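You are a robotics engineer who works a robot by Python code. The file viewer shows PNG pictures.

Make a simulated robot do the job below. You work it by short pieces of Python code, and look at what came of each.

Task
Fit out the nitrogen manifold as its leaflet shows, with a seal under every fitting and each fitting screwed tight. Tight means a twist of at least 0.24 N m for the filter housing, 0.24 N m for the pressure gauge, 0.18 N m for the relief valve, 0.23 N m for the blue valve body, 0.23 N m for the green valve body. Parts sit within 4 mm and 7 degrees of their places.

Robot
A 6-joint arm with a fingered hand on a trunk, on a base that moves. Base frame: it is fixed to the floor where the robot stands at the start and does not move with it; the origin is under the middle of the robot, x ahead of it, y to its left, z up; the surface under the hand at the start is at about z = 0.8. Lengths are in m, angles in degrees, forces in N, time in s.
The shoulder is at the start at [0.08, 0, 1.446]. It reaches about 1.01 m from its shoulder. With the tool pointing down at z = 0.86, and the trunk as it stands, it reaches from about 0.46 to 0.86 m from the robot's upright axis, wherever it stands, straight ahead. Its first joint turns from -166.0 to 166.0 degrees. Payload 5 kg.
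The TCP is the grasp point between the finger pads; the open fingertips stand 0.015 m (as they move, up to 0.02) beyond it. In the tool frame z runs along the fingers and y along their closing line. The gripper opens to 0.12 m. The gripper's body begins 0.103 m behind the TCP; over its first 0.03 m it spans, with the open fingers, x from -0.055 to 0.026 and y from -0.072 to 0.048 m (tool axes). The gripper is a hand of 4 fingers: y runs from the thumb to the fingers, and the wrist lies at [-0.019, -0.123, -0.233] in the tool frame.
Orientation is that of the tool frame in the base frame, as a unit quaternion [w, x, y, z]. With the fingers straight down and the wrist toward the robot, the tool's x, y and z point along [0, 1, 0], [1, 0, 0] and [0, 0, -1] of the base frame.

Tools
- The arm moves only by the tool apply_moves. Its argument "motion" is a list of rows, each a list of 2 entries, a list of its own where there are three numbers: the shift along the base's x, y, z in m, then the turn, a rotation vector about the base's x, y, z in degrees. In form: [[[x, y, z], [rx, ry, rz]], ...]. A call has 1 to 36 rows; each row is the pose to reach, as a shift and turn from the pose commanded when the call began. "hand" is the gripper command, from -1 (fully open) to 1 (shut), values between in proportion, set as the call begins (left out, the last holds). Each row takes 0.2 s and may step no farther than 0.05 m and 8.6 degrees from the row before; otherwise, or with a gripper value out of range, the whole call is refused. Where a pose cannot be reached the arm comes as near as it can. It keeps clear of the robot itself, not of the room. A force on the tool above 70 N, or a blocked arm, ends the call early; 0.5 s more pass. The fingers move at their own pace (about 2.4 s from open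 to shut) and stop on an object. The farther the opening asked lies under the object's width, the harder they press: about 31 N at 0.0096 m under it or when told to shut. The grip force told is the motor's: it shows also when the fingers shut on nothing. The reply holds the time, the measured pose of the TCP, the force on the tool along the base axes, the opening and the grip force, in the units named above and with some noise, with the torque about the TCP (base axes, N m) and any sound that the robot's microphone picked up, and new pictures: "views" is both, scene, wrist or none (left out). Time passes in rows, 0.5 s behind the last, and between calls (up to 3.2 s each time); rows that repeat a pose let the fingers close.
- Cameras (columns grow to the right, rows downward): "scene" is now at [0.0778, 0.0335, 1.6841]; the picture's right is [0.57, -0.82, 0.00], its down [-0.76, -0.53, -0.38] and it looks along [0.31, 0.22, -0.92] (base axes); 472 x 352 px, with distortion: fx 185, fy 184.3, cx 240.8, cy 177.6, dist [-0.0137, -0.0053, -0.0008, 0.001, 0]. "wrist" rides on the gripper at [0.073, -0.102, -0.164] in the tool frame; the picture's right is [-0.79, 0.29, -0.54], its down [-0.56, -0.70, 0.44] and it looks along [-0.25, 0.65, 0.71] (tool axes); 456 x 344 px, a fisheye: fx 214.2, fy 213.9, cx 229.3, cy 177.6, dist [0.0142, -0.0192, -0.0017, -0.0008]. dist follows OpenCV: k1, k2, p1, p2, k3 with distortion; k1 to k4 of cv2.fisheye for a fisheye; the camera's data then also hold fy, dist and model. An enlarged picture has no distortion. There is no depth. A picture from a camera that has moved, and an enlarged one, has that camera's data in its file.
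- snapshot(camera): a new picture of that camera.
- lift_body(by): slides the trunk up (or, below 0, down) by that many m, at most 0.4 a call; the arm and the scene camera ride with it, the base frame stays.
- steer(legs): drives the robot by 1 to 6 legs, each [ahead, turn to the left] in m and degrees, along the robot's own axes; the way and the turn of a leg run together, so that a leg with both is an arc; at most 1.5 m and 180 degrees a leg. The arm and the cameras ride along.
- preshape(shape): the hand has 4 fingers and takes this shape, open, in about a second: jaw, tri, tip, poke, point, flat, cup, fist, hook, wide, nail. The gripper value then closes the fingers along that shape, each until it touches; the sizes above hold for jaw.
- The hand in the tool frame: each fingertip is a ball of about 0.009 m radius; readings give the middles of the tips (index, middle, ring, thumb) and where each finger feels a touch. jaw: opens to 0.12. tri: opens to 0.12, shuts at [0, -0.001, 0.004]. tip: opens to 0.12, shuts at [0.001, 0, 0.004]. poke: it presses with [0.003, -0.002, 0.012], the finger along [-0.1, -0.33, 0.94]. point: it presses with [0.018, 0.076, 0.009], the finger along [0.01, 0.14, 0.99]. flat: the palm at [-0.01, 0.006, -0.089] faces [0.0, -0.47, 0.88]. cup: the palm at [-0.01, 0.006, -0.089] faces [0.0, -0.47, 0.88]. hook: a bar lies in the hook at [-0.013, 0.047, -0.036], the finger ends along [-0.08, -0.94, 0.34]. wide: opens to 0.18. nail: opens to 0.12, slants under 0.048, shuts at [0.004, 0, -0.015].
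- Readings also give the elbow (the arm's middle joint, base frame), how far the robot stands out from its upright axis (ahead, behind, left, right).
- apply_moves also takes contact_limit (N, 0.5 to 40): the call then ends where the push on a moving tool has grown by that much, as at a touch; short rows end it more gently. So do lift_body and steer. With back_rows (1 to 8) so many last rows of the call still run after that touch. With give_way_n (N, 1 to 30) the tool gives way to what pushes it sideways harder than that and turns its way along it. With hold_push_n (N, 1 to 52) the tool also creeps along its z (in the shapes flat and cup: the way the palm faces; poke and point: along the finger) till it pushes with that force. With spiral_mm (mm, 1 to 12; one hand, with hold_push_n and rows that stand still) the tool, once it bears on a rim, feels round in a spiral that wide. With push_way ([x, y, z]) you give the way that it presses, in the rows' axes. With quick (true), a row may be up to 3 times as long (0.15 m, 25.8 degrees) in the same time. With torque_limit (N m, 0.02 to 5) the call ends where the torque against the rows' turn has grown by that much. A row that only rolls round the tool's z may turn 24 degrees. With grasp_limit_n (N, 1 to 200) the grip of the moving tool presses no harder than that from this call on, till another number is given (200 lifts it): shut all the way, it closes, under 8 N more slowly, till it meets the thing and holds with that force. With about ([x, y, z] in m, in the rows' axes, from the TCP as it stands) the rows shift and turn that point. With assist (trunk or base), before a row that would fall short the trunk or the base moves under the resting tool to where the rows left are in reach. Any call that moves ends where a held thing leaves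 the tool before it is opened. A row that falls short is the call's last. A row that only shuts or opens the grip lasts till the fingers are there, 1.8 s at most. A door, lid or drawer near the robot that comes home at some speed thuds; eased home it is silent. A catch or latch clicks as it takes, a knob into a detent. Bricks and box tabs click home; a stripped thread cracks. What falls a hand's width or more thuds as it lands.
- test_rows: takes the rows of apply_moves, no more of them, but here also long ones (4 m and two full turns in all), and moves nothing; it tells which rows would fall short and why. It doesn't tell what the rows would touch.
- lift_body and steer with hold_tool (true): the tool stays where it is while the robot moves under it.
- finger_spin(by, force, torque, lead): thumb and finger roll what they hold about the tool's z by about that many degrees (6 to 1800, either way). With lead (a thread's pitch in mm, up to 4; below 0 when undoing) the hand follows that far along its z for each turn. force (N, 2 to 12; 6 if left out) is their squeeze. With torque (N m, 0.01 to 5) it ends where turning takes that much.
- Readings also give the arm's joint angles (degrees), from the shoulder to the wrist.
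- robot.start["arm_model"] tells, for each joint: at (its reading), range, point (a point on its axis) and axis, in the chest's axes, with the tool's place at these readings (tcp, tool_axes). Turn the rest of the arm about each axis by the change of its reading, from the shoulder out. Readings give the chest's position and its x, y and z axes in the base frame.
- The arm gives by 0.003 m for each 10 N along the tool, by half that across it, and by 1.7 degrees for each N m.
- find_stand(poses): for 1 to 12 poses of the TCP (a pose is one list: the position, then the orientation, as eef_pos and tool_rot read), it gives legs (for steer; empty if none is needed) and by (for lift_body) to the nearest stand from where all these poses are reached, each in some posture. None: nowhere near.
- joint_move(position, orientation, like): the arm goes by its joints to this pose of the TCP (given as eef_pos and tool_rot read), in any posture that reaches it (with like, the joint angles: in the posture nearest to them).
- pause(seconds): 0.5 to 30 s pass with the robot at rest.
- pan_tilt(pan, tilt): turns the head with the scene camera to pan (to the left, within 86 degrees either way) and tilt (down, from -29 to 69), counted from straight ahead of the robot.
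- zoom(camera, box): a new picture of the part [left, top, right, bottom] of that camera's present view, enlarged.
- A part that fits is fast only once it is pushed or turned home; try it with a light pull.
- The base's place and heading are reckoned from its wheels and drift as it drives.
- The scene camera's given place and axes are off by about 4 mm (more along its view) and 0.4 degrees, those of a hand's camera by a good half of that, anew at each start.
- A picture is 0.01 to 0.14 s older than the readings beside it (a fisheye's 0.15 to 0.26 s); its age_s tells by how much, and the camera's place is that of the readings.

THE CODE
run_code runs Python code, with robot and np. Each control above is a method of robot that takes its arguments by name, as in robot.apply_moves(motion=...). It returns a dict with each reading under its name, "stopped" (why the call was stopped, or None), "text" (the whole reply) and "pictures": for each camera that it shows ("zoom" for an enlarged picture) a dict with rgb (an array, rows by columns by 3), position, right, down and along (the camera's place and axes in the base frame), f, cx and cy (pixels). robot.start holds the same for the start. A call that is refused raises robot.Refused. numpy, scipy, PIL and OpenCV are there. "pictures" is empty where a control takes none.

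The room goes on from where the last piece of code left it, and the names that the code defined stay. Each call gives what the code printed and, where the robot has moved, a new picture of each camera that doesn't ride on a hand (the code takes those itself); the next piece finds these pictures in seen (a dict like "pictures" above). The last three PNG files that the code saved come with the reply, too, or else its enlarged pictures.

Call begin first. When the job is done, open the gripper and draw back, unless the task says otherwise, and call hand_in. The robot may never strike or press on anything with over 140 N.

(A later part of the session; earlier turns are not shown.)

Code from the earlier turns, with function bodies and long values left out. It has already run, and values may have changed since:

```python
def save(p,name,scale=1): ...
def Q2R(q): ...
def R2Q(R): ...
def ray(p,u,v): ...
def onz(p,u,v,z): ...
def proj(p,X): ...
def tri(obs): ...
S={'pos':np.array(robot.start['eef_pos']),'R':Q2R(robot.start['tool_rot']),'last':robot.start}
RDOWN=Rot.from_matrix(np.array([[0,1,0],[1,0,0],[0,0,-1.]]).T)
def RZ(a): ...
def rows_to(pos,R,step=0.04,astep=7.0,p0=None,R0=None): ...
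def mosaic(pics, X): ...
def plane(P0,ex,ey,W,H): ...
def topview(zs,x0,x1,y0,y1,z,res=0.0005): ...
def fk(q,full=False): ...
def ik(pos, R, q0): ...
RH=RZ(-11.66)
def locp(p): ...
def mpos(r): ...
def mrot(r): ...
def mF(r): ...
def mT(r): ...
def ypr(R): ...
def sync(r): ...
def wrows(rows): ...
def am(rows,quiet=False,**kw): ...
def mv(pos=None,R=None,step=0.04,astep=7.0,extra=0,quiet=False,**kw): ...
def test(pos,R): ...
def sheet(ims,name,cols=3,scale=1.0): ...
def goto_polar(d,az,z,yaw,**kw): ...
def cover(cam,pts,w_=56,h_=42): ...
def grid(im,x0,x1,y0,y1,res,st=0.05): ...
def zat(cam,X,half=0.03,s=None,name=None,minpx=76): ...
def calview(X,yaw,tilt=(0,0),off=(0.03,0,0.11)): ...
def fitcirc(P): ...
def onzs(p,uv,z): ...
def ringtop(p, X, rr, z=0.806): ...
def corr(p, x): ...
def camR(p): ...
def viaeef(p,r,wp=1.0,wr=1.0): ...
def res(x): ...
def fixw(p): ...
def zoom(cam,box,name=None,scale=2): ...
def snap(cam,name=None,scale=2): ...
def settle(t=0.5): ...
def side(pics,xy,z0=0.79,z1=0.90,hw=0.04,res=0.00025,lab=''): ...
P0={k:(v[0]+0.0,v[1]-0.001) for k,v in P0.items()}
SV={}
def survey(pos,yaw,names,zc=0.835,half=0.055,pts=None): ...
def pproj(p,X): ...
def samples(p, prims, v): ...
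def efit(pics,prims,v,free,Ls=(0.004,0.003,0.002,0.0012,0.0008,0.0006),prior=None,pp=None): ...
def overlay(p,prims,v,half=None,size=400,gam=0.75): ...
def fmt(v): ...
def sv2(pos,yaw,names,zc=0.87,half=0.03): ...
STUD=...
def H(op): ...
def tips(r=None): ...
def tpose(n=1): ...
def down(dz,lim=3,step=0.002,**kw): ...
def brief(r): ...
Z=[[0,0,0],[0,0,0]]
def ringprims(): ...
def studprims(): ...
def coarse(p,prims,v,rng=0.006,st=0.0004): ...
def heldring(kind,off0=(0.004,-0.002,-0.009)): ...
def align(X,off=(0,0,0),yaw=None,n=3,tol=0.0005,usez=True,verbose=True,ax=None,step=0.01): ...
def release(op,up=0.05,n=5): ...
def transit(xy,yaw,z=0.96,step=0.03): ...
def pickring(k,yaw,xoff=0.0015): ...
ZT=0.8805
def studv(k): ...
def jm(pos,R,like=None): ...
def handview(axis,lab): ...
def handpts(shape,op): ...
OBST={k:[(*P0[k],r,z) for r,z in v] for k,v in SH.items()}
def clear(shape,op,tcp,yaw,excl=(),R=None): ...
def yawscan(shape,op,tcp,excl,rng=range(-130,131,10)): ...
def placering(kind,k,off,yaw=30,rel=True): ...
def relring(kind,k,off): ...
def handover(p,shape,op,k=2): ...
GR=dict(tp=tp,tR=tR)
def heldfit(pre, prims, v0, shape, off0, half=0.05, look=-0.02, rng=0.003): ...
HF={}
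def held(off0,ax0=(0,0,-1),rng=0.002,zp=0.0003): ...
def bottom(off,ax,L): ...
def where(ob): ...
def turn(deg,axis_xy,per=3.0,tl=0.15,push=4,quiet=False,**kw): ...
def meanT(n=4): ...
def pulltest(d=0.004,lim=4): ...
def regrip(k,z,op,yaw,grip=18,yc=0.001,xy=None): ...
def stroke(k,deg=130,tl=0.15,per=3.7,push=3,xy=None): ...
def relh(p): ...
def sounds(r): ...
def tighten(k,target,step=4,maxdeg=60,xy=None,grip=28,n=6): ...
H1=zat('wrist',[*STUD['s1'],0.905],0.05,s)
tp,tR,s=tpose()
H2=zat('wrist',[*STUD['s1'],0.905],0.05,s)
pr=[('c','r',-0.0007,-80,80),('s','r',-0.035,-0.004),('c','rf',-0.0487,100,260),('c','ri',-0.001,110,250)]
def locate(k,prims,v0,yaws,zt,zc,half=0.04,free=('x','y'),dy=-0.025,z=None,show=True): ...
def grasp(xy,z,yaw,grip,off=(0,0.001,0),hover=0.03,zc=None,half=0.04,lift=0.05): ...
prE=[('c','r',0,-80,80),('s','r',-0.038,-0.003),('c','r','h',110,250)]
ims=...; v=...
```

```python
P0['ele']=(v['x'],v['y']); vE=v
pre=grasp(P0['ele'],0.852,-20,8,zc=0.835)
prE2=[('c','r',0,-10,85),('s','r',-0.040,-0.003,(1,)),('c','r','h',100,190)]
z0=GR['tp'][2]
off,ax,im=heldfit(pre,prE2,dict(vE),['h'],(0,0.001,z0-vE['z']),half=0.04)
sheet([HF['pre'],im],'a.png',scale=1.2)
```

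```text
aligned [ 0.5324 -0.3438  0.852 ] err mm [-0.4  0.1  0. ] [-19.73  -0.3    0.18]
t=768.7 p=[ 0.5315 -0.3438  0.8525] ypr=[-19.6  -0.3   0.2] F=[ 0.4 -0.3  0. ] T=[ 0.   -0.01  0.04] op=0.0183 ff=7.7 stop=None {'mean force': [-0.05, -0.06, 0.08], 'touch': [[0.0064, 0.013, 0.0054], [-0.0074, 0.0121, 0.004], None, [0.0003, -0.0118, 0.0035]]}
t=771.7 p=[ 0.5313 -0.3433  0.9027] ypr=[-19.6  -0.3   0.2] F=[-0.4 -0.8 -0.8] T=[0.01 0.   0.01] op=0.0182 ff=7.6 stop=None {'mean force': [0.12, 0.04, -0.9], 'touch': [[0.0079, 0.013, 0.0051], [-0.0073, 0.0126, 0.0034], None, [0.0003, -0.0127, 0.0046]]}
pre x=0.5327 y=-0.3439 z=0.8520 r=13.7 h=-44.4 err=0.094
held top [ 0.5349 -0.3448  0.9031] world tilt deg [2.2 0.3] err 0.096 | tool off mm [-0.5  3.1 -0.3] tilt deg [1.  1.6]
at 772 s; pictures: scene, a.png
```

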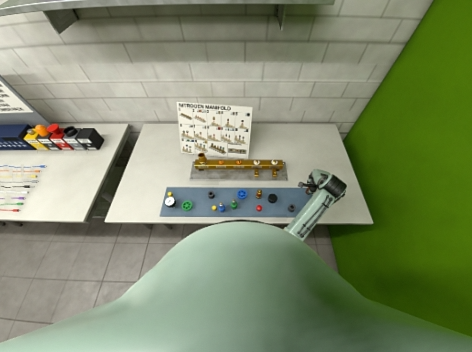

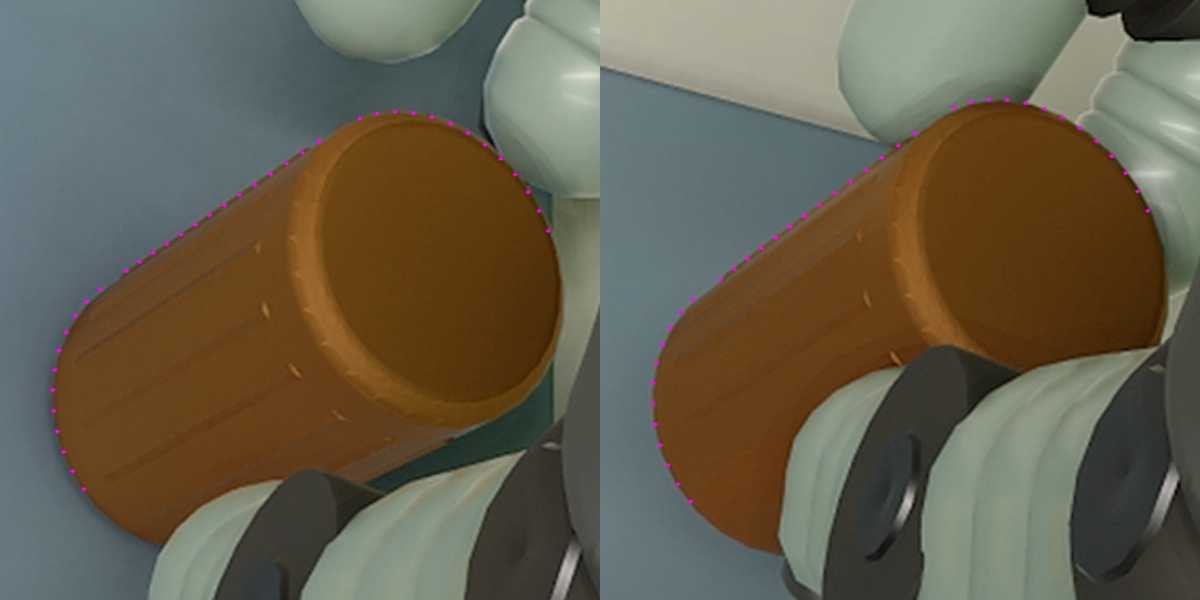

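```python
OBST.pop('ele')
transit([0.62,-0.1],0,z=1.01,step=0.025); transit(STUD['s1'],40,z=1.01,step=0.02)
mv([*STUD['s1'],0.99],40,step=0.01,extra=1,quiet=True)
off,ax,im1=held(off,ax)
ob=bottom(off,ax,0.045); print(ob)
s=align([*STUD['s1'],0.933],ob,40,ax=ax if np.hypot(*ax[:2])>0.012 else None,n=4)
a=zat('wrist',[*STUD['s1'],0.945],0.045,s)
r=down(0.036,3,0.001); c,s=where(ob)
b=zat('wrist',[*STUD['s1'],0.93],0.045,s)
sheet([im1,a,b],'a.png',scale=1.2)
```

```text
held top [0.7301 0.2123 0.9905] world tilt deg [1.5 1.3] err 0.084 | tool off mm [-0.1  2.9 -0.3] tilt deg [-0.1  1.9]
[0.     0.0014 0.0446]
aligned [0.7263 0.209  0.9332] err mm [ 0.1 -0.2  0.2] [40.04  1.43  1.33]
t=792.5 p=[0.7234 0.2065 0.9498] ypr=[40.1  1.5  1.2] F=[ 0.3  0.9 -1.1] T=[-0.   -0.04 -0.02] op=0.0177 ff=7.8 stop=stopped in row 28: the force on the tool changed by as much as was ask {'touch': [[0.0072, 0.013, 0.0049], [-0.0076, 0.0119, 0.0051], None, [-0.0005, -0.0119, 0.0042]]}
  point [0.7256 0.2089 0.9059] ypr [40.   1.5  1.3] F [ 0.6  1.  -0.9] T [ 0.03 -0.04  0.  ]
at 793 s; pictures: scene, a.png
```

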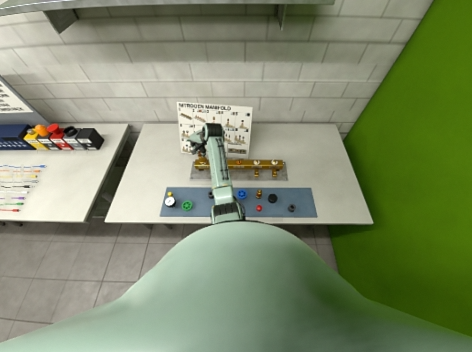

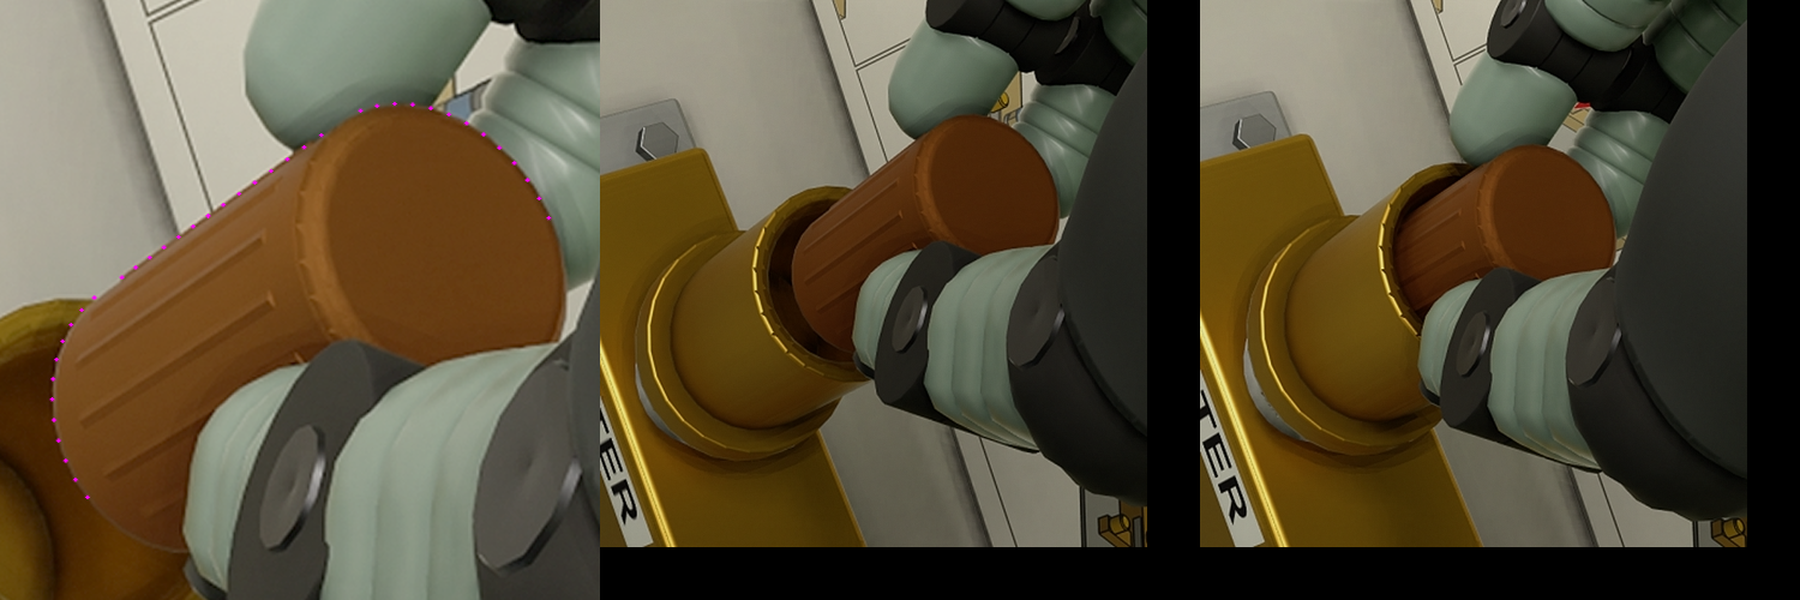

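```python
r=down(0.009,4,0.001); c,s=where(ob)
r=mv(hand=H(0.04),extra=5); print(sounds(r))
am([[[0,0,0.008*k],[0,0,0]] for k in range(1,5)],True)
mv(S['pos']+RZ(40).apply([0,-0.03,0]),40,quiet=True)
tp,tR,s=tpose(); E1=zat('wrist',[*STUD['s1'],0.915],0.04,s)
mv([*(np.array(STUD['s1'])+RZ(-45).apply([0,-0.03,0])[:2]),0.975],-45,quiet=True)
tp,tR,s=tpose(); E2=zat('wrist',[*STUD['s1'],0.915],0.04,s)
pr=[('c','r',0,-180,180)]; v=dict(x=STUD['s1'][0],y=STUD['s1'][1],z=0.935,r=0.0118)
v=efit([E1,E2],pr,v,list(v),Ls=(0.002,0.0015,0.001,0.0007)); print(fmt(v))
sheet([overlay(p,pr,v,size=600,half=190) for p in (E1,E2)],'a.png')
```

```text
t=795.1 p=[0.7236 0.2085 0.9435] ypr=[40.1  1.5  1.2] F=[ 2.2  0.4 -1.2] T=[-0.02 -0.06 -0.02] op=0.0176 ff=7.4 stop=None {'touch': [[0.0067, 0.0134, 0.0047], [-0.0086, 0.012, 0.0043], None, [-0.0012, -0.0124, 0.0044]]}
  point [0.7261 0.2107 0.899 ] ypr [40.1  1.5  1.4] F [0.9 0.6 0.1] T [-0.01 -0.02  0.01]
t=798.0 p=[0.7237 0.2087 0.9433] ypr=[40.   1.5  1.2] F=[ 0.3  0.4 -0.4] T=[ 0.02  0.02 -0.02] op=0.0385 ff=0.1 stop=None {'mean force': [-0.09, 0.06, 0.05]}
[]
x=0.7272 y=0.2093 z=0.9358 r=13.5 err=0.164
at 804 s; pictures: scene, a.png
```

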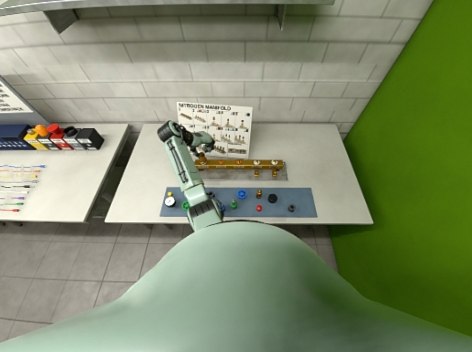

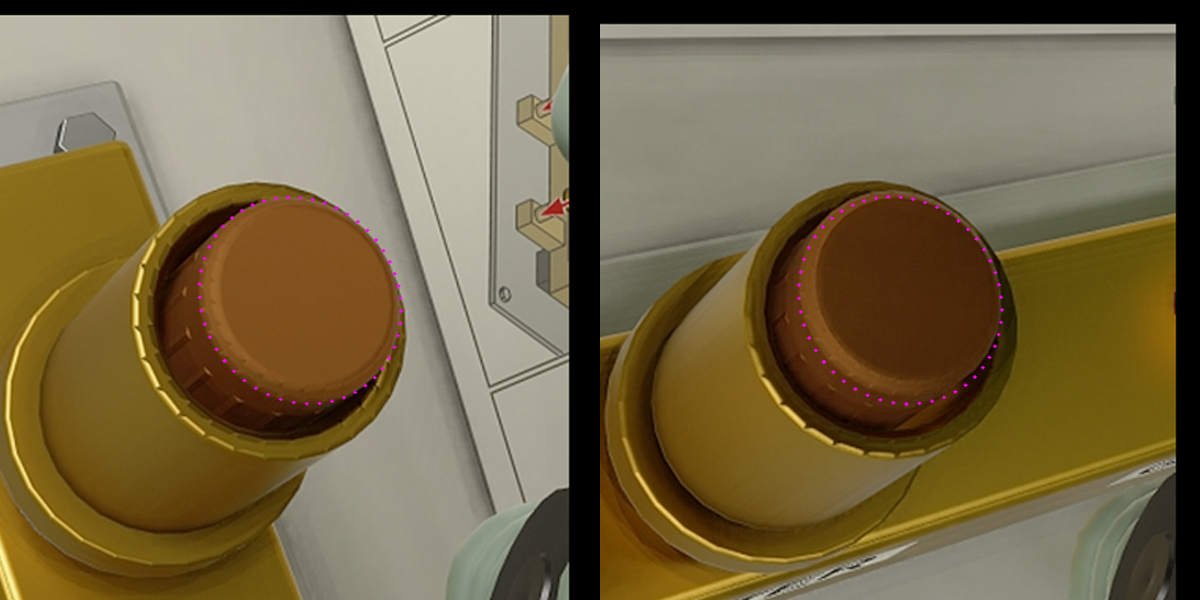

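```python
OBST['F']=[(*STUD['s1'],0.023,0.892),(*STUD['s1'],0.024,0.945)]
mv(S['pos']+[0,0,0.02],hand=H(0.06),extra=2,quiet=True)
yawscan('tri',0.06,[*P0['cap'],0.826],('cap',))
prC=[('c','r',0,-80,80),('c','rt',0.0015,100,260),('c','rb','h',110,250)]
v,pics,ims=locate('cap',prC,dict(x=P0['cap'][0],y=P0['cap'][1],z=0.830,r=0.0228,rt=0.021,rb=0.0235,h=-0.023),(-70,10),0.905,0.825,free=('x','y','z','r','rt','rb','h'))
sheet(ims,'a.png',scale=1.2)
```

```text
('cap',) -130:8 -120:1 -110:-4 -100:-3 -90:2 -80:9 -70:18 -60:17 -50:17 -40:20 -30:25 -20:33 -10:41 0:39 10:32 20:25 30:18 40:10 50:4 60:1 70:-2 80:-10 90:-10 100:-3 110:7 120:11 130:11
cap x=0.5188 y=-0.1673 z=0.8321 r=22.7 rt=20.6 rb=23.3 h=-22.4 err=0.092
at 814 s; pictures: scene, a.png
```

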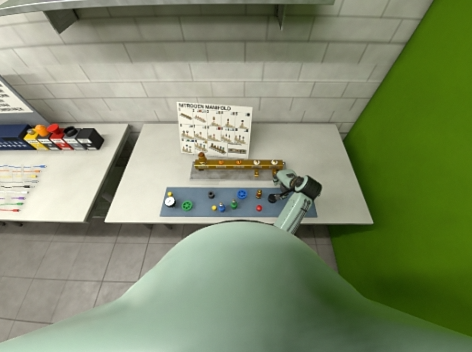

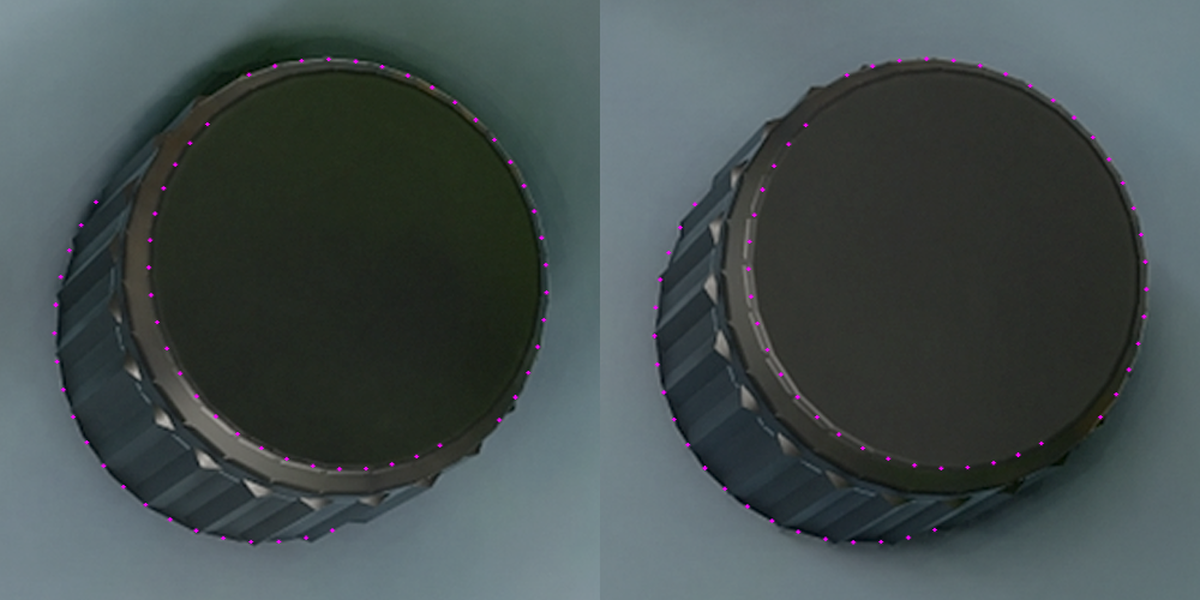

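```python
P0['cap']=(v['x'],v['y']); vC=v
pre=grasp(P0['cap'],0.827,-10,15,zc=0.825)
prC2=[('c','r',0,-30,80),('c','rt',0.0015,100,190),('c','rb','h',110,180)]
off,ax,im=heldfit(pre,prC2,dict(vC),['h','rt'],(0,0.001,GR['tp'][2]-vC['z']),half=0.04,look=-0.008)
sheet([HF['pre'],im],'a.png',scale=1.2)
```

```text
aligned [ 0.5193 -0.1676  0.827 ] err mm [ 0.4 -0.3  0. ] [-10.02   0.2    0.03]
t=822.1 p=[ 0.5181 -0.1673  0.8269] ypr=[-9.9  0.1  0.1] F=[-0.4  0.   0.1] T=[-0.04  0.02  0.  ] op=0.0389 ff=15.4 stop=None {'mean force': [0.02, -0.06, 0.16], 'touch': [[0.0089, 0.0226, 0.0047], [-0.0075, 0.0242, 0.0037], None, [-0.0008, -0.0202, 0.0028]]}
t=825.1 p=[ 0.5184 -0.168   0.8771] ypr=[-9.9  0.2  0.1] F=[-0.3 -0.3 -1.2] T=[0.01 0.   0.01] op=0.0389 ff=15.2 stop=None {'mean force': [-0.14, 0.03, -0.07], 'touch': [[0.0086, 0.0233, 0.0048], [-0.0078, 0.0241, 0.0036], None, [-0.001, -0.0197, 0.0035]]}
pre x=0.5192 y=-0.1671 z=0.8321 r=22.7 rt=21.0 rb=23.3 h=-23.3 err=0.073
held top [ 0.5219 -0.1679  0.8822] world tilt deg [1.6 0.9] err 0.054 | tool off mm [ 0.6  3.6 -5.3] tilt deg [1.3 1.5]
at 826 s; pictures: scene, a.png
```

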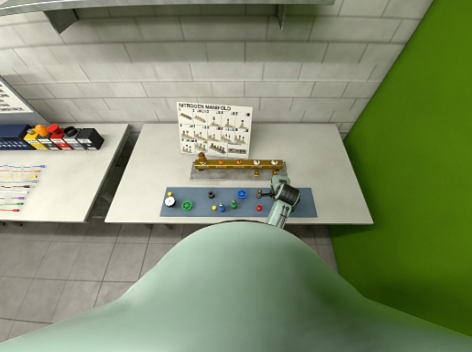

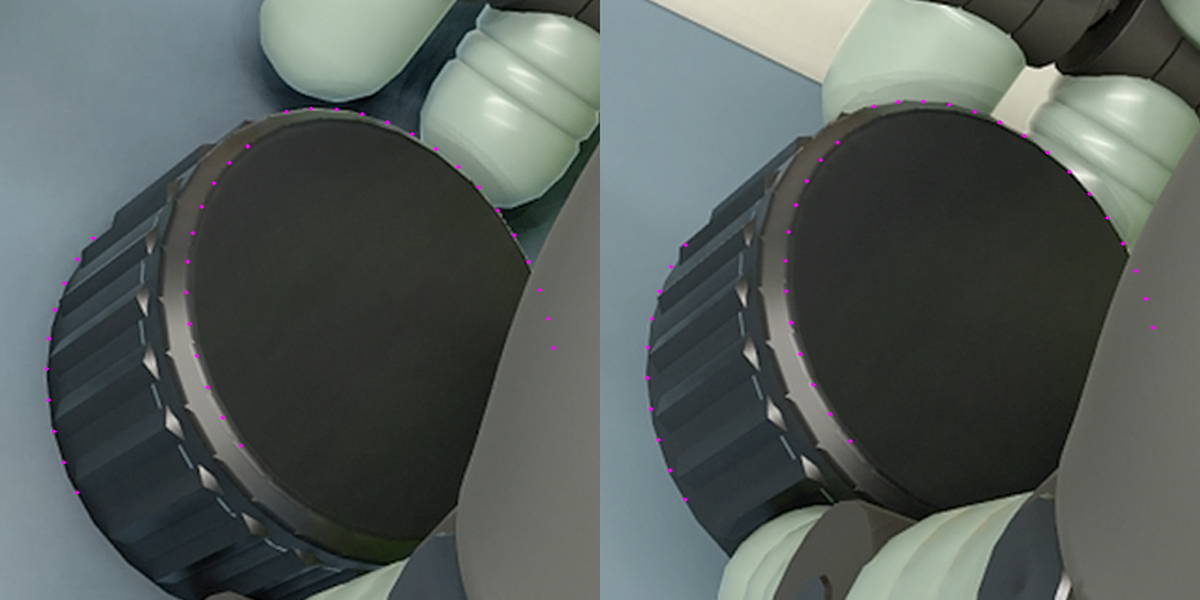

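```python
OBST.pop('cap')
transit([0.62,-0.05],10,z=1.0,step=0.025); transit(STUD['s1'],55,z=1.0,step=0.02)
mv([*STUD['s1'],0.975],55,step=0.01,extra=1,quiet=True)
off,ax,im1=held(off,ax)
ob=bottom(off,ax,0.025); print(ob)
s=align([*STUD['s1'],0.940],ob,55,ax=ax if np.hypot(*ax[:2])>0.012 else None,n=4)
a=zat('wrist',[*STUD['s1'],0.94],0.045,s)
r=down(0.030,4,0.001); c,s=where(ob); print(sounds(r))
b=zat('wrist',[*STUD['s1'],0.93],0.045,s)
sheet([im1,a,b],'a.png',scale=1.2)
```

```text
held top [0.7268 0.213  0.9826] world tilt deg [0.6 1.2] err 0.038 | tool off mm [ 0.4  3.  -5.3] tilt deg [0.5 1.5]
[0.0002 0.0024 0.0197]
aligned [0.7257 0.2097 0.9413] err mm [-0.5  0.5  1.3] [55.12  0.46  1.34]
t=845.8 p=[0.7248 0.2075 0.9359] ypr=[55.   0.5  1.3] F=[2.  0.9 2.5] T=[-0.06  0.01  0.  ] op=0.0367 ff=15.3 stop=stopped in row 29: the force on the tool changed by as much as was ask {'touch': [[0.0086, 0.0233, 0.0042], [-0.0077, 0.0239, 0.0048], None, [-0.0014, -0.0194, 0.0049]], 'heard': 'snap'}
  point [0.7267 0.2105 0.9164] ypr [55.   0.6  1.3] F [2.2 1.3 2.5] T [-0.06  0.03 -0.01]
['heard: snap']
at 846 s; pictures: scene, a.png
```

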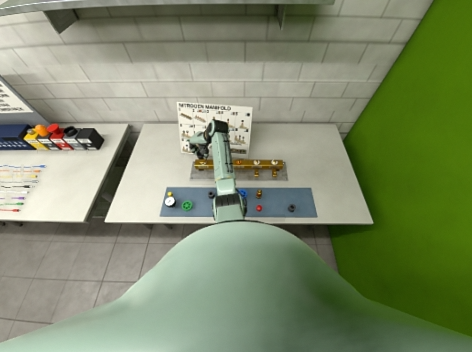

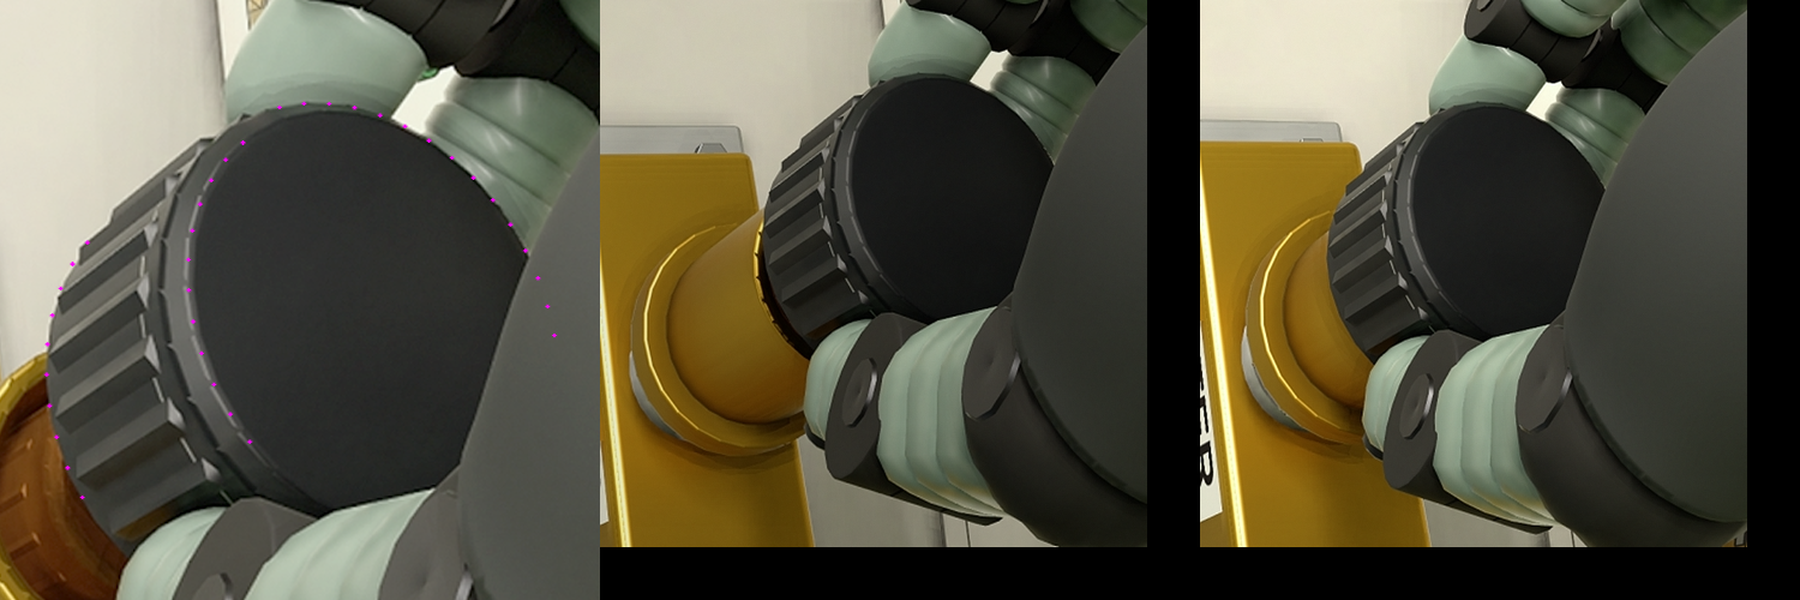

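```python
r=am([Z]*10,hold_push_n=9); c,s=where(ob); print(sounds(r))
r=am([Z]*8,hold_push_n=1); c,s=where(ob)
r=am([[[0,0,0.0005*k],[0,0,0]] for k in range(1,6)],contact_limit=3); c,s=where(ob); print(sounds(r))
off2,ax2,im=held(off,ax)
```

```text
t=848.5 p=[0.7245 0.2073 0.9343] ypr=[55.   0.8  1.4] F=[ 1.5 -0.1  8.6] T=[-0.02  0.01 -0.02] op=0.0372 ff=15.0 stop=None {'mean force': [2.07, 0.23, 7.92], 'touch': [[0.0097, 0.0228, 0.0042], [-0.0081, 0.0242, 0.0052], None, [-0.0009, -0.0199, 0.003]]}
  point [0.726  0.2095 0.9154] ypr [55.   0.8  1.4] F [2.  0.  8.8] T [-0.03 -0.01 -0.04]
[]
t=850.7 p=[0.7243 0.2073 0.9348] ypr=[55.   0.5  1.3] F=[2.9 0.8 0.8] T=[-0.03 -0.02 -0.03] op=0.0372 ff=15.5 stop=None {'mean force': [3.16, 0.38, 2.32], 'touch': [[0.009, 0.0223, 0.0051], [-0.0079, 0.0242, 0.0047], None, [-0.0005, -0.02, 0.0044]]}
  point [0.7262 0.21   0.9156] ypr [54.9  0.6  1.4] F [2.9 0.9 1.1] T [-0.03 -0.01 -0.03]
t=852.5 p=[0.7243 0.2066 0.9362] ypr=[55.   0.5  1.3] F=[ 4.2  0.1 -0.7] T=[ 0.02 -0.01 -0.07] op=0.0371 ff=15.2 stop=stopped in row 4: the force on the tool changed by as much as was aske {'touch': [[0.0089, 0.0232, 0.0045], [-0.0088, 0.0238, 0.0052], None, [-0.0004, -0.0198, 0.0041]]}
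  point [0.7262 0.2097 0.9162] ypr [54.9  0.5  1.3] F [ 3.2  1.2 -0.8] T [-0.04  0.   -0.04]
[]
held top [0.7264 0.2091 0.9416] world tilt deg [0.3 0.4] err 0.044 | tool off mm [ 0.   3.8 -5.4] tilt deg [0.3 1.8]
at 854 s; pictures: scene, 1350_zoom.png
```

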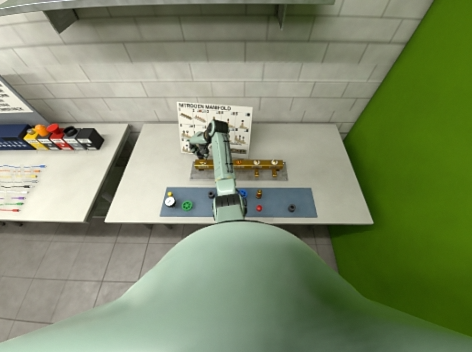

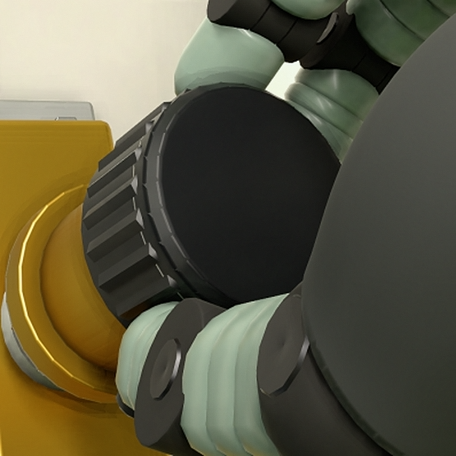

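```python
r=am([[[0,0,0.0004*k],[0,0,0]] for k in range(1,5)]); c,s=where(ob); print(sounds(r),meanT(2))
r=am([Z]*8,hold_push_n=5); c,s=where(ob); print(sounds(r))
```

```text
t=854.5 p=[0.7242 0.2064 0.9359] ypr=[55.   0.5  1.2] F=[ 3.9  0.8 -1.6] T=[-0.09  0.   -0.07] op=0.039 ff=14.6 stop=None {'touch': [[0.0096, 0.024, 0.0037], [-0.008, 0.0244, 0.0041], None, [-0.0008, -0.0196, 0.0024]]}
  point [0.7257 0.2086 0.9166] ypr [54.8  0.5  1.2] F [ 3.8  1.3 -1.9] T [-0.09  0.06 -0.06]
[] (array([-0.0817,  0.0495, -0.05  ]), array([ 3.6113,  1.0056, -1.89  ]))
t=857.8 p=[0.7256 0.2065 0.934 ] ypr=[55.   0.5  1.3] F=[2.8 0.8 4.9] T=[-0.08  0.04 -0.05] op=0.0389 ff=15.2 stop=None {'mean force': [3.08, -0.15, 4.04], 'touch': [[0.0087, 0.0228, 0.0041], [-0.008, 0.0248, 0.0035], None, [-0.0003, -0.0207, 0.0041]]}
  point [0.7267 0.2092 0.9149] ypr [54.9  0.6  1.3] F [2.7 0.8 4.7] T [-0.08  0.06 -0.04]
[]
at 858 s; pictures: scene
```

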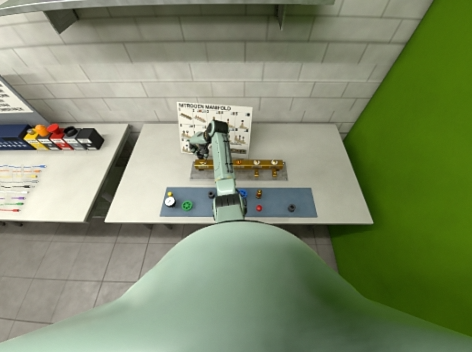

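```python
def snaptest(ob,pull=0.004,press=8):
    F=meanT(2)[1]; mv(S['pos']+np.array([F[0],F[1],0])*0.0004,quiet=True); c0,s=where(ob)
    snd=[]
    for i in range(6):
        r=am([[[0,0,0.0006*k],[0,0,0]] for k in range(1,3)],True); snd+=sounds(r); c,s=where(ob); F=RH.inv().apply(S['last']['mean force'])
        if F[2]<-3 or c[2]-c0[2]>pull: break
    print('pull',F.round(1),'rose',round((c[2]-c0[2])*1000,1),snd)
    r=am([Z]*10,True,hold_push_n=press); c,s=where(ob); print(sounds(r))
    r=am([Z]*6,True,hold_push_n=1)
snaptest(ob)
release(0.06,0.05)
mv(S['pos']+RZ(55).apply([0,-0.04,0]),quiet=True)
tp,tR,s=tpose(); p=zat('wrist',[*STUD['s1'],0.915],0.05,s)
v=efit([p],prC,dict(vC,x=STUD['s1'][0],y=STUD['s1'][1],z=0.941,tx=0,ty=0),['x','y','z','tx','ty'],Ls=(0.0015,0.001,0.0007),prior=dict(x=0.0005,y=0.0005)); print(fmt(v))
sheet([overlay(p,prC,v,size=600,half=200)],'a.png')
```

```text
point [0.7271 0.2089 0.9151] ypr [55.   0.6  1.2] F [ 0.9 -0.1  6.3] T [-0.13  0.01  0.  ]
  point [0.7271 0.2089 0.9152] ypr [55.   0.5  1.2] F [0.6 0.7 4.9] T [-0.14  0.07  0.02]
  point [0.7269 0.209  0.9154] ypr [55.   0.4  1.2] F [1.  0.4 3. ] T [-0.09  0.04  0.01]
  point [0.7266 0.2087 0.916 ] ypr [55.   0.3  1.2] F [ 0.5  0.2 -0.8] T [-0.13  0.09  0.03]
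  point [0.7271 0.2096 0.9158] ypr [55.   0.5  1.3] F [-0.1  0.8 -2. ] T [-0.03  0.    0.  ]
  point [0.7269 0.2097 0.9159] ypr [55.   0.5  1.3] F [ 1.5  0.5 -4.1] T [-0.02 -0.01 -0.01]
pull [ 1.5  0.5 -4.1] rose 0.8 []
  point [0.7268 0.2096 0.9154] ypr [55.   0.9  1.5] F [ 0.3 -0.3  7.7] T [-0.06  0.01 -0.04]
[]
x=0.7265 y=0.2095 z=0.9407 r=22.7 rt=20.6 rb=23.3 h=-22.4 err=0.080 tx=0.022 ty=0.015
at 875 s; pictures: scene, a.png
```

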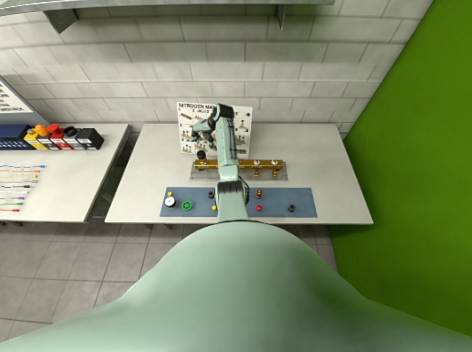

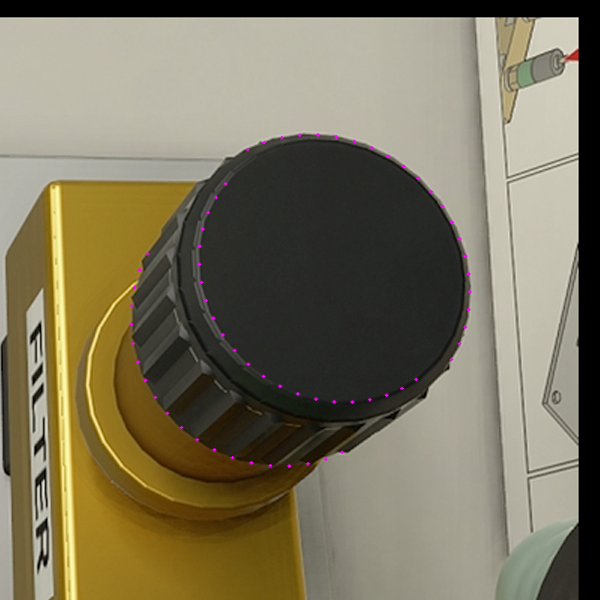

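```python
mv([*S['pos'][:2],1.0],hand=H(0.064),extra=2,quiet=True)
P0['gau']=(0.488,0.356)
yawscan('tri',0.064,[*P0['gau'],0.85],('gau',))
yawscan('tri',0.064,[*STUD['s2'],0.911],())
prG=[('c','rt',0,-180,180),('s','r',-0.018,-0.005)]
v,pics,ims=locate('gau',prG,dict(x=P0['gau'][0],y=P0['gau'][1],z=0.857,r=0.0255,rt=0.023),(90,10),0.925,0.84,half=0.045,free=('x','y','z','r','rt'))
sheet(ims+[side([SV['gau'][0]],(v['x'],v['y']),0.78,0.88,res=0.0002)],'a.png',scale=1.1)
```

```text
('gau',) -130:18 -120:16 -110:15 -100:16 -90:16 -80:15 -70:16 -60:18 -50:22 -40:27 -30:22 -20:16 -10:13 0:11 10:12 20:13 30:11 40:12 50:15 60:19 70:17 80:16 90:16 100:17 110:20 120:24 130:30
() -130:30 -120:22 -110:15 -100:10 -90:8 -80:10 -70:16 -60:23 -50:32 -40:41 -30:50 -20:59 -10:67 0:64 10:57 20:49 30:41 40:32 50:24 60:19 70:15 80:11 90:4 100:1 110:3 120:10 130:19
gau x=0.4903 y=0.3566 z=0.8550 r=25.7 rt=23.1 err=0.150
at 883 s; pictures: scene, a.png
```

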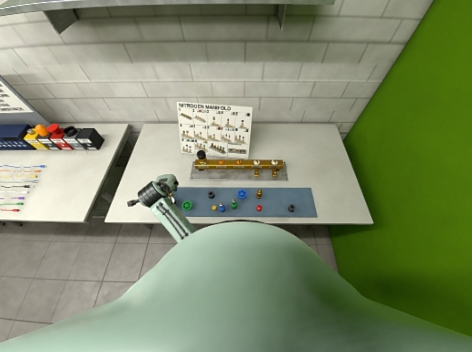

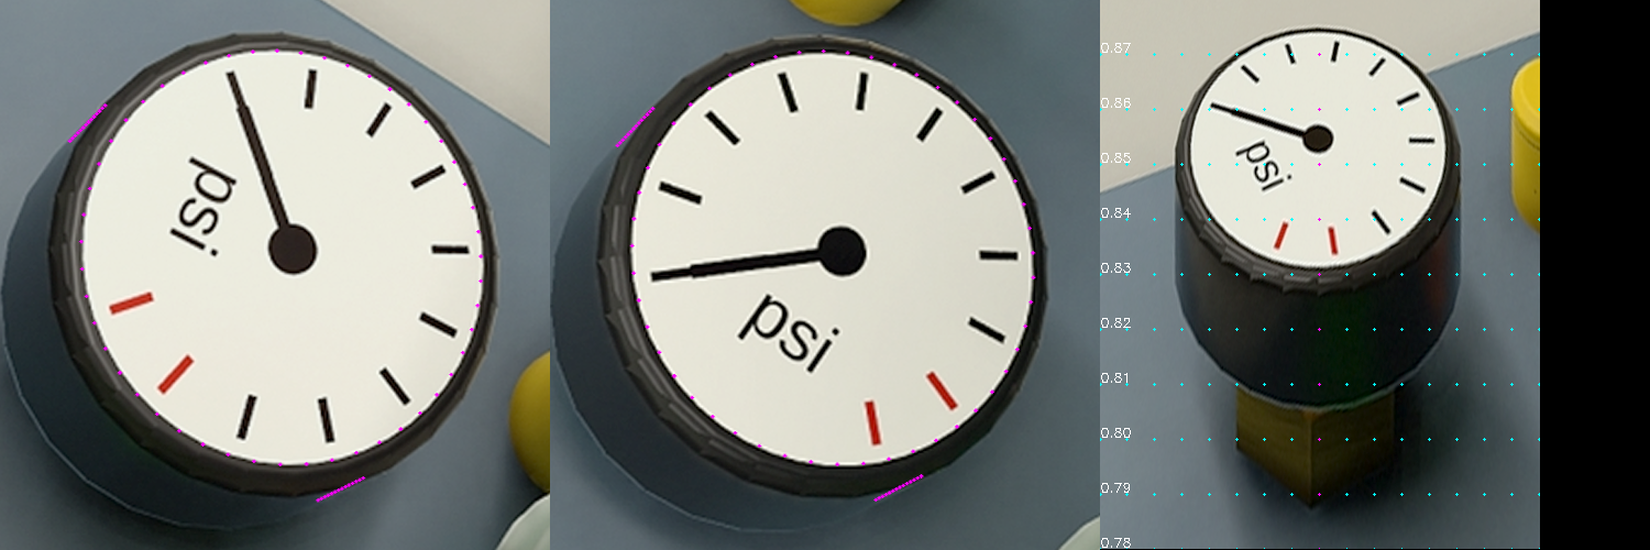

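```python
P0['gau']=(v['x'],v['y']); vG=dict(v,h=-0.021)
pre=grasp(P0['gau'],0.8485,60,18,off=(0,0.002,0),zc=0.845,half=0.045)
prG2=[('c','rt',0,0,200),('s','r',-0.018,-0.005,(1,)),('c','r','h',100,175)]
off,ax,im=heldfit(pre,prG2,dict(vG),['h','r'],(0,0.003,GR['tp'][2]-vG['z']),half=0.045,look=-0.008)
sheet([HF['pre'],im],'a.png',scale=1.2)
```

```text
aligned [0.4904 0.3562 0.8489] err mm [ 0.  -0.4  0.4] [60.07  0.17 -0.09]
t=897.0 p=[0.4896 0.3549 0.8479] ypr=[60.1  0.2 -0.1] F=[ 0.1 -0.2 -0.1] T=[ 0.05  0.02 -0.04] op=0.0432 ff=18.3 stop=None {'mean force': [0.19, 0.04, -0.23], 'touch': [[0.0085, 0.0249, 0.0048], [-0.0079, 0.0254, 0.0052], None, [-0.0007, -0.0252, 0.0025]]}
t=900.0 p=[0.4888 0.3554 0.8991] ypr=[60.1  0.1 -0.2] F=[-0.3 -0.6 -1.6] T=[ 0.01  0.   -0.03] op=0.0427 ff=17.8 stop=None {'mean force': [-0.47, 0.05, -1.62], 'touch': [[0.0085, 0.0237, 0.0041], [-0.0089, 0.0234, 0.0052], None, [0.0, -0.0244, 0.0025]]}
pre x=0.4898 y=0.3569 z=0.8550 r=25.8 rt=23.1 err=0.027 h=-19.9
held top [0.4891 0.3563 0.9058] world tilt deg [0.3 0.3] err 0.016 | tool off mm [ 0.9  1.  -6.2] tilt deg [-0.4  0.3]
at 901 s; pictures: scene, a.png
```

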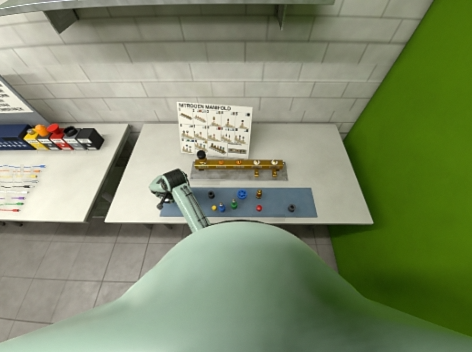

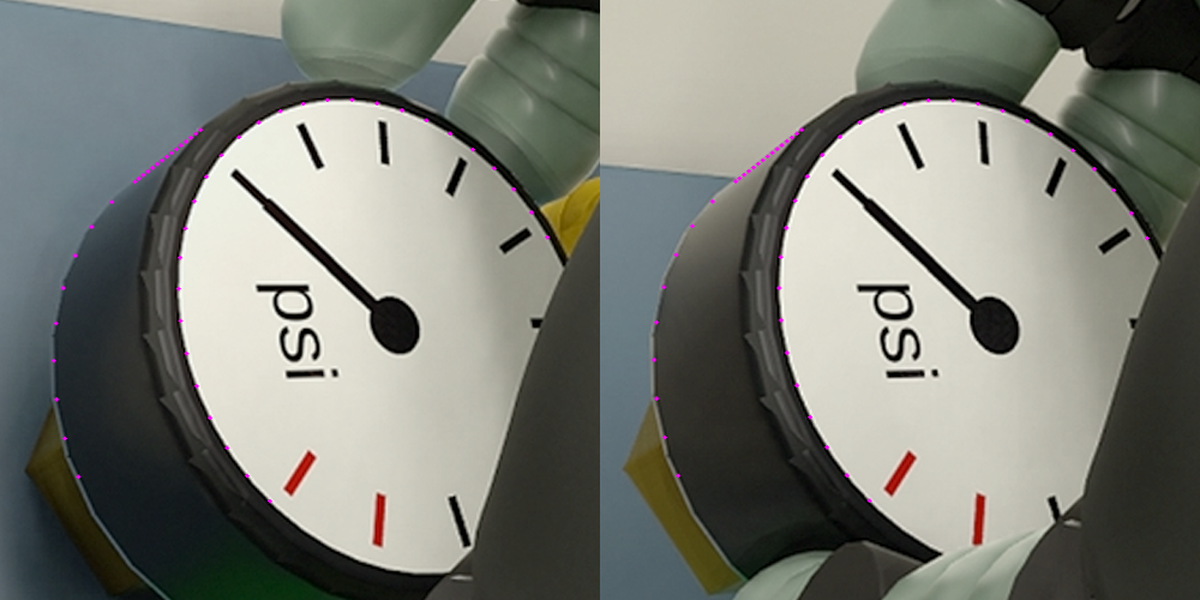

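```python
OBST.pop('gau')
def seton(k,off,ax,L,yaw,zh,via=None,ztop=None,depth=0.018):
    ztop=ZT if ztop is None else ztop
    if via is not None: transit(via,(yaw+ypr(S['R'])[0])/2,z=zh,step=0.025)
    transit(STUD[k],yaw,z=zh,step=0.02)
    ob=bottom(off,ax,L)
    mv([*STUD[k],ztop+0.02+ob[2]],yaw,step=0.01,extra=1,quiet=True)
    off,ax,im1=held(off,ax); ob=bottom(off,ax,L); print('bottom in tool',ob)
    s=align([*STUD[k],ztop+0.005],ob,yaw,ax=ax if np.hypot(*ax[:2])>0.014 else None,n=4)
    a=zat('wrist',[*STUD[k],ztop+0.015],0.045,s)
    r=down(depth,4,0.001); c,s=where(ob); print(sounds(r))
    b=zat('wrist',[*STUD[k],ztop+0.005],0.045,s)
    sheet([im1,a,b],'a.png',scale=1.2)
    return off,ax,ob,c
off,ax,ob,c=seton('s2',off,ax,0.048,62,1.01,via=[0.6,0.15])
```

```text
held top [0.7244 0.1115 0.9471] world tilt deg [0.7 0.1] err 0.027 | tool off mm [ 0.7  1.1 -6.2] tilt deg [-0.9  0.4]
bottom in tool [0.0014 0.0008 0.0418]
aligned [0.7255 0.1098 0.885 ] err mm [ 0.4  0.5 -0.5] [61.85  0.77 -0.24]
t=917.3 p=[0.7254 0.1099 0.9127] ypr=[61.9  0.9 -0.2] F=[0.2 0.4 0.7] T=[ 0.01 -0.02  0.01] op=0.0425 ff=18.0 stop=stopped in row 18: the force on the tool changed by as much as was ask {'touch': [[0.0099, 0.0244, 0.0048], [-0.0075, 0.0239, 0.004], None, [0.0003, -0.0247, 0.0023]]}
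  point [0.7255 0.1104 0.8709] ypr [61.8  0.8 -0.2] F [-0.4  0.4  0.2] T [ 0.01 -0.02 -0.02]
[]
at 918 s; pictures: scene, a.png
```

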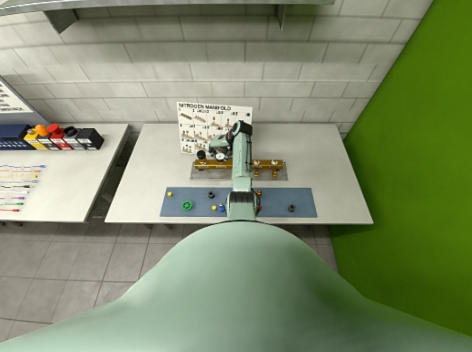

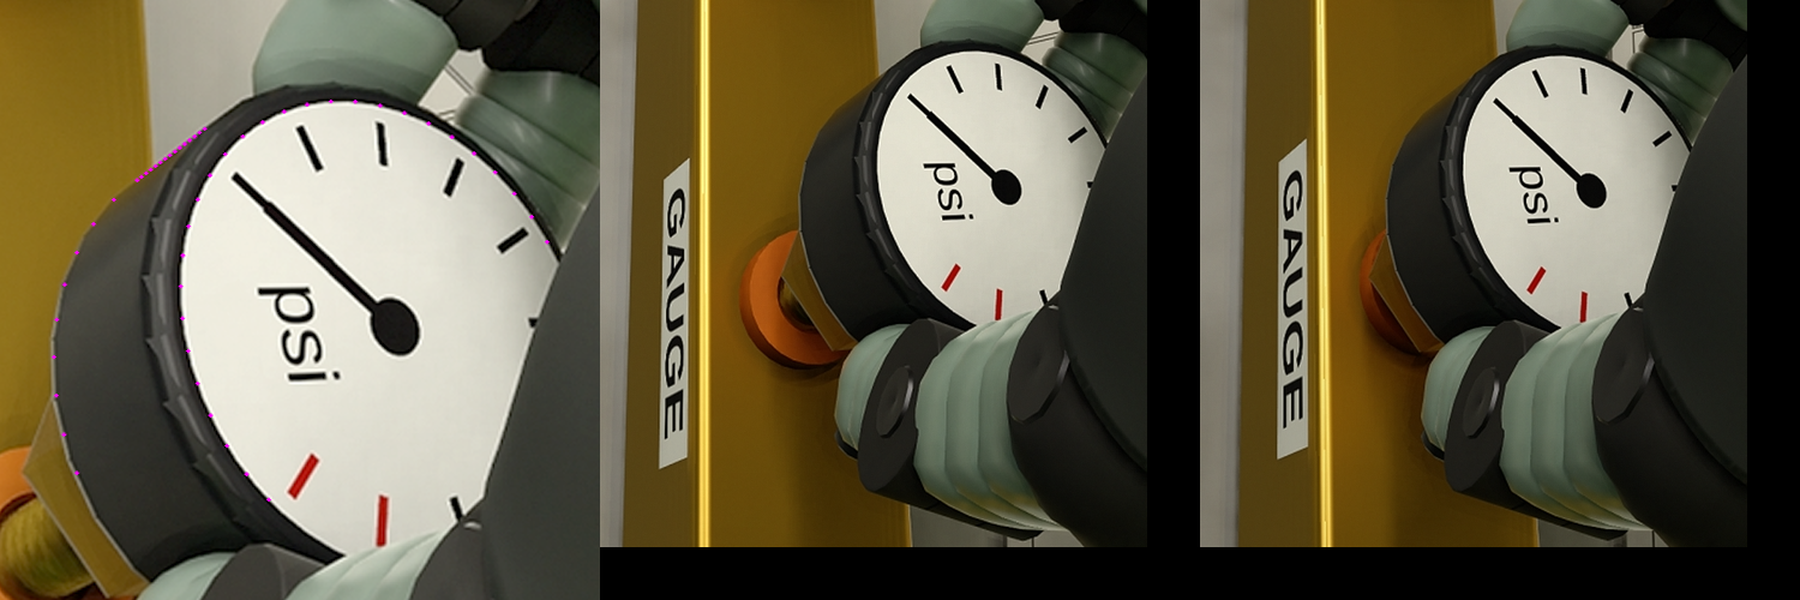

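```python
print(test(S['pos'],-66))
r=am([Z]*8,hold_push_n=5); c,s=where(ob)
for j in range(2):
    r,T=stroke('s2',63,0.15,3,4)
    if r['stopped']: break
c,s=where(ob)
z0=S['pos'][2]; r=pulltest(0.004,6); mv([*S['pos'][:2],z0],step=0.001,extra=1)
```

```text
every row is in reach
t=919.5 p=[0.7255 0.1099 0.9125] ypr=[61.9  1.  -0.3] F=[-0.6  0.3  3.3] T=[0.02 0.02 0.  ] op=0.0423 ff=18.0 stop=None {'mean force': [-0.76, 0.36, 2.94], 'touch': [[0.0099, 0.0245, 0.005], [-0.0087, 0.0247, 0.0055], None, [-0.0002, -0.0255, 0.003]]}
  point [0.7256 0.1104 0.8707] ypr [61.9  0.8 -0.2] F [-0.8  0.1  3.7] T [ 0.06 -0.02 -0.04]
stroke 62->-1 z=0.9110 T0=[ 0.02 -0.01 -0.01] T=[-0.021  0.016  0.052] F=[-0.2  2.   2.5] op=0.0425 stop=None []
stroke -1->-64 z=0.9110 T0=[0.03 0.02 0.04] T=[0.006 0.006 0.018] F=[-0.   1.7  2.9] op=0.0425 stop=None []
  point [0.7253 0.1088 0.8695] ypr [-63.8  -0.6  -0.5] F [-0.2  1.8  2.6] T [0.04 0.01 0.05]
t=939.9 p=[0.7241 0.1094 0.9126] ypr=[-63.6  -0.7  -0.5] F=[-1.1  0.1 -4.8] T=[-0.06  0.02  0.03] op=0.0424 ff=18.3 stop=None {'touch': [[0.0102, 0.0238, 0.0038], [-0.0086, 0.0235, 0.0051], None, [0.001, -0.0255, 0.0029]]}
pull: rose 1.7 F [-0.5  0.1 -6.4] stopped False
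t=942.1 p=[0.7244 0.1095 0.9122] ypr=[-63.7  -0.5  -0.7] F=[-0.8 -0.2  1.3] T=[ 0.03  0.03 -0.02] op=0.0425 ff=17.8 stop=None {'touch': [[0.0097, 0.0234, 0.004], [-0.0091, 0.0241, 0.005], None, [-0.0002, -0.0248, 0.0033]]}
at 942 s; pictures: scene
```

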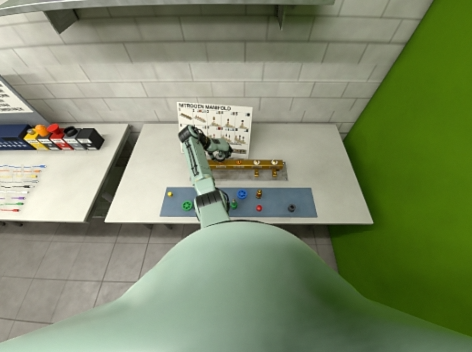

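```python
def rundown(k,z,op,y0,deg,nmax,yc=0.001,tl=0.13,grip=18):
    for i in range(nmax):
        regrip(k,z,op,y0,grip,yc); r,T=stroke(k,deg,tl,deg/36+0.01)
        if sounds(r): print(sounds(r)); return True
        if r['stopped'] or T[2]>0.11: return True
    return False
done=rundown('s2',0.910,0.064,62,126,9,yc=0.002)
zat('wrist',[*STUD['s2'],0.89],0.04,name='a.png');
```

```text
stroke 62->-64 z=0.9088 T0=[ 0.01 -0.01 -0.02] T=[-0.026 -0.036  0.028] F=[3.3 0.4 3.4] op=0.0418 stop=None []
stroke 62->-64 z=0.9088 T0=[ 0.03 -0.02 -0.01] T=[-0.059 -0.058  0.055] F=[ 4.1 -0.   1.8] op=0.0432 stop=None []
stroke 62->-64 z=0.9091 T0=[-0.03 -0.01  0.  ] T=[-0.054 -0.037 -0.018] F=[ 1.2 -0.8  2.7] op=0.045 stop=None []
stroke 62->-64 z=0.9084 T0=[ 0.01 -0.    0.  ] T=[-0.014 -0.018  0.048] F=[ 1.3 -0.5  3.1] op=0.0445 stop=None []
stroke 62->-64 z=0.9083 T0=[ 0.03 -0.01  0.03] T=[-0.014  0.005  0.038] F=[ 1.5 -2.   2.6] op=0.0422 stop=None []
stroke 62->-64 z=0.9088 T0=[-0.02 -0.01  0.  ] T=[-0.043 -0.039  0.023] F=[ 3.3 -0.   2.2] op=0.043 stop=None []
stroke 62->-64 z=0.9089 T0=[ 0.01 -0.01  0.02] T=[-0.017 -0.006  0.02 ] F=[-0.3  2.5  2.3] op=0.0418 stop=None []
stroke 62->29 z=0.9100 T0=[ 0.02  0.   -0.02] T=[ 0.014 -0.007  0.042] F=[0.2 2.5 0.4] op=0.0431 stop=stopped in row 11: the torque grew by the amount asked; the commanded pose is now the measured one []
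at 1116 s; pictures: scene, a.png
```

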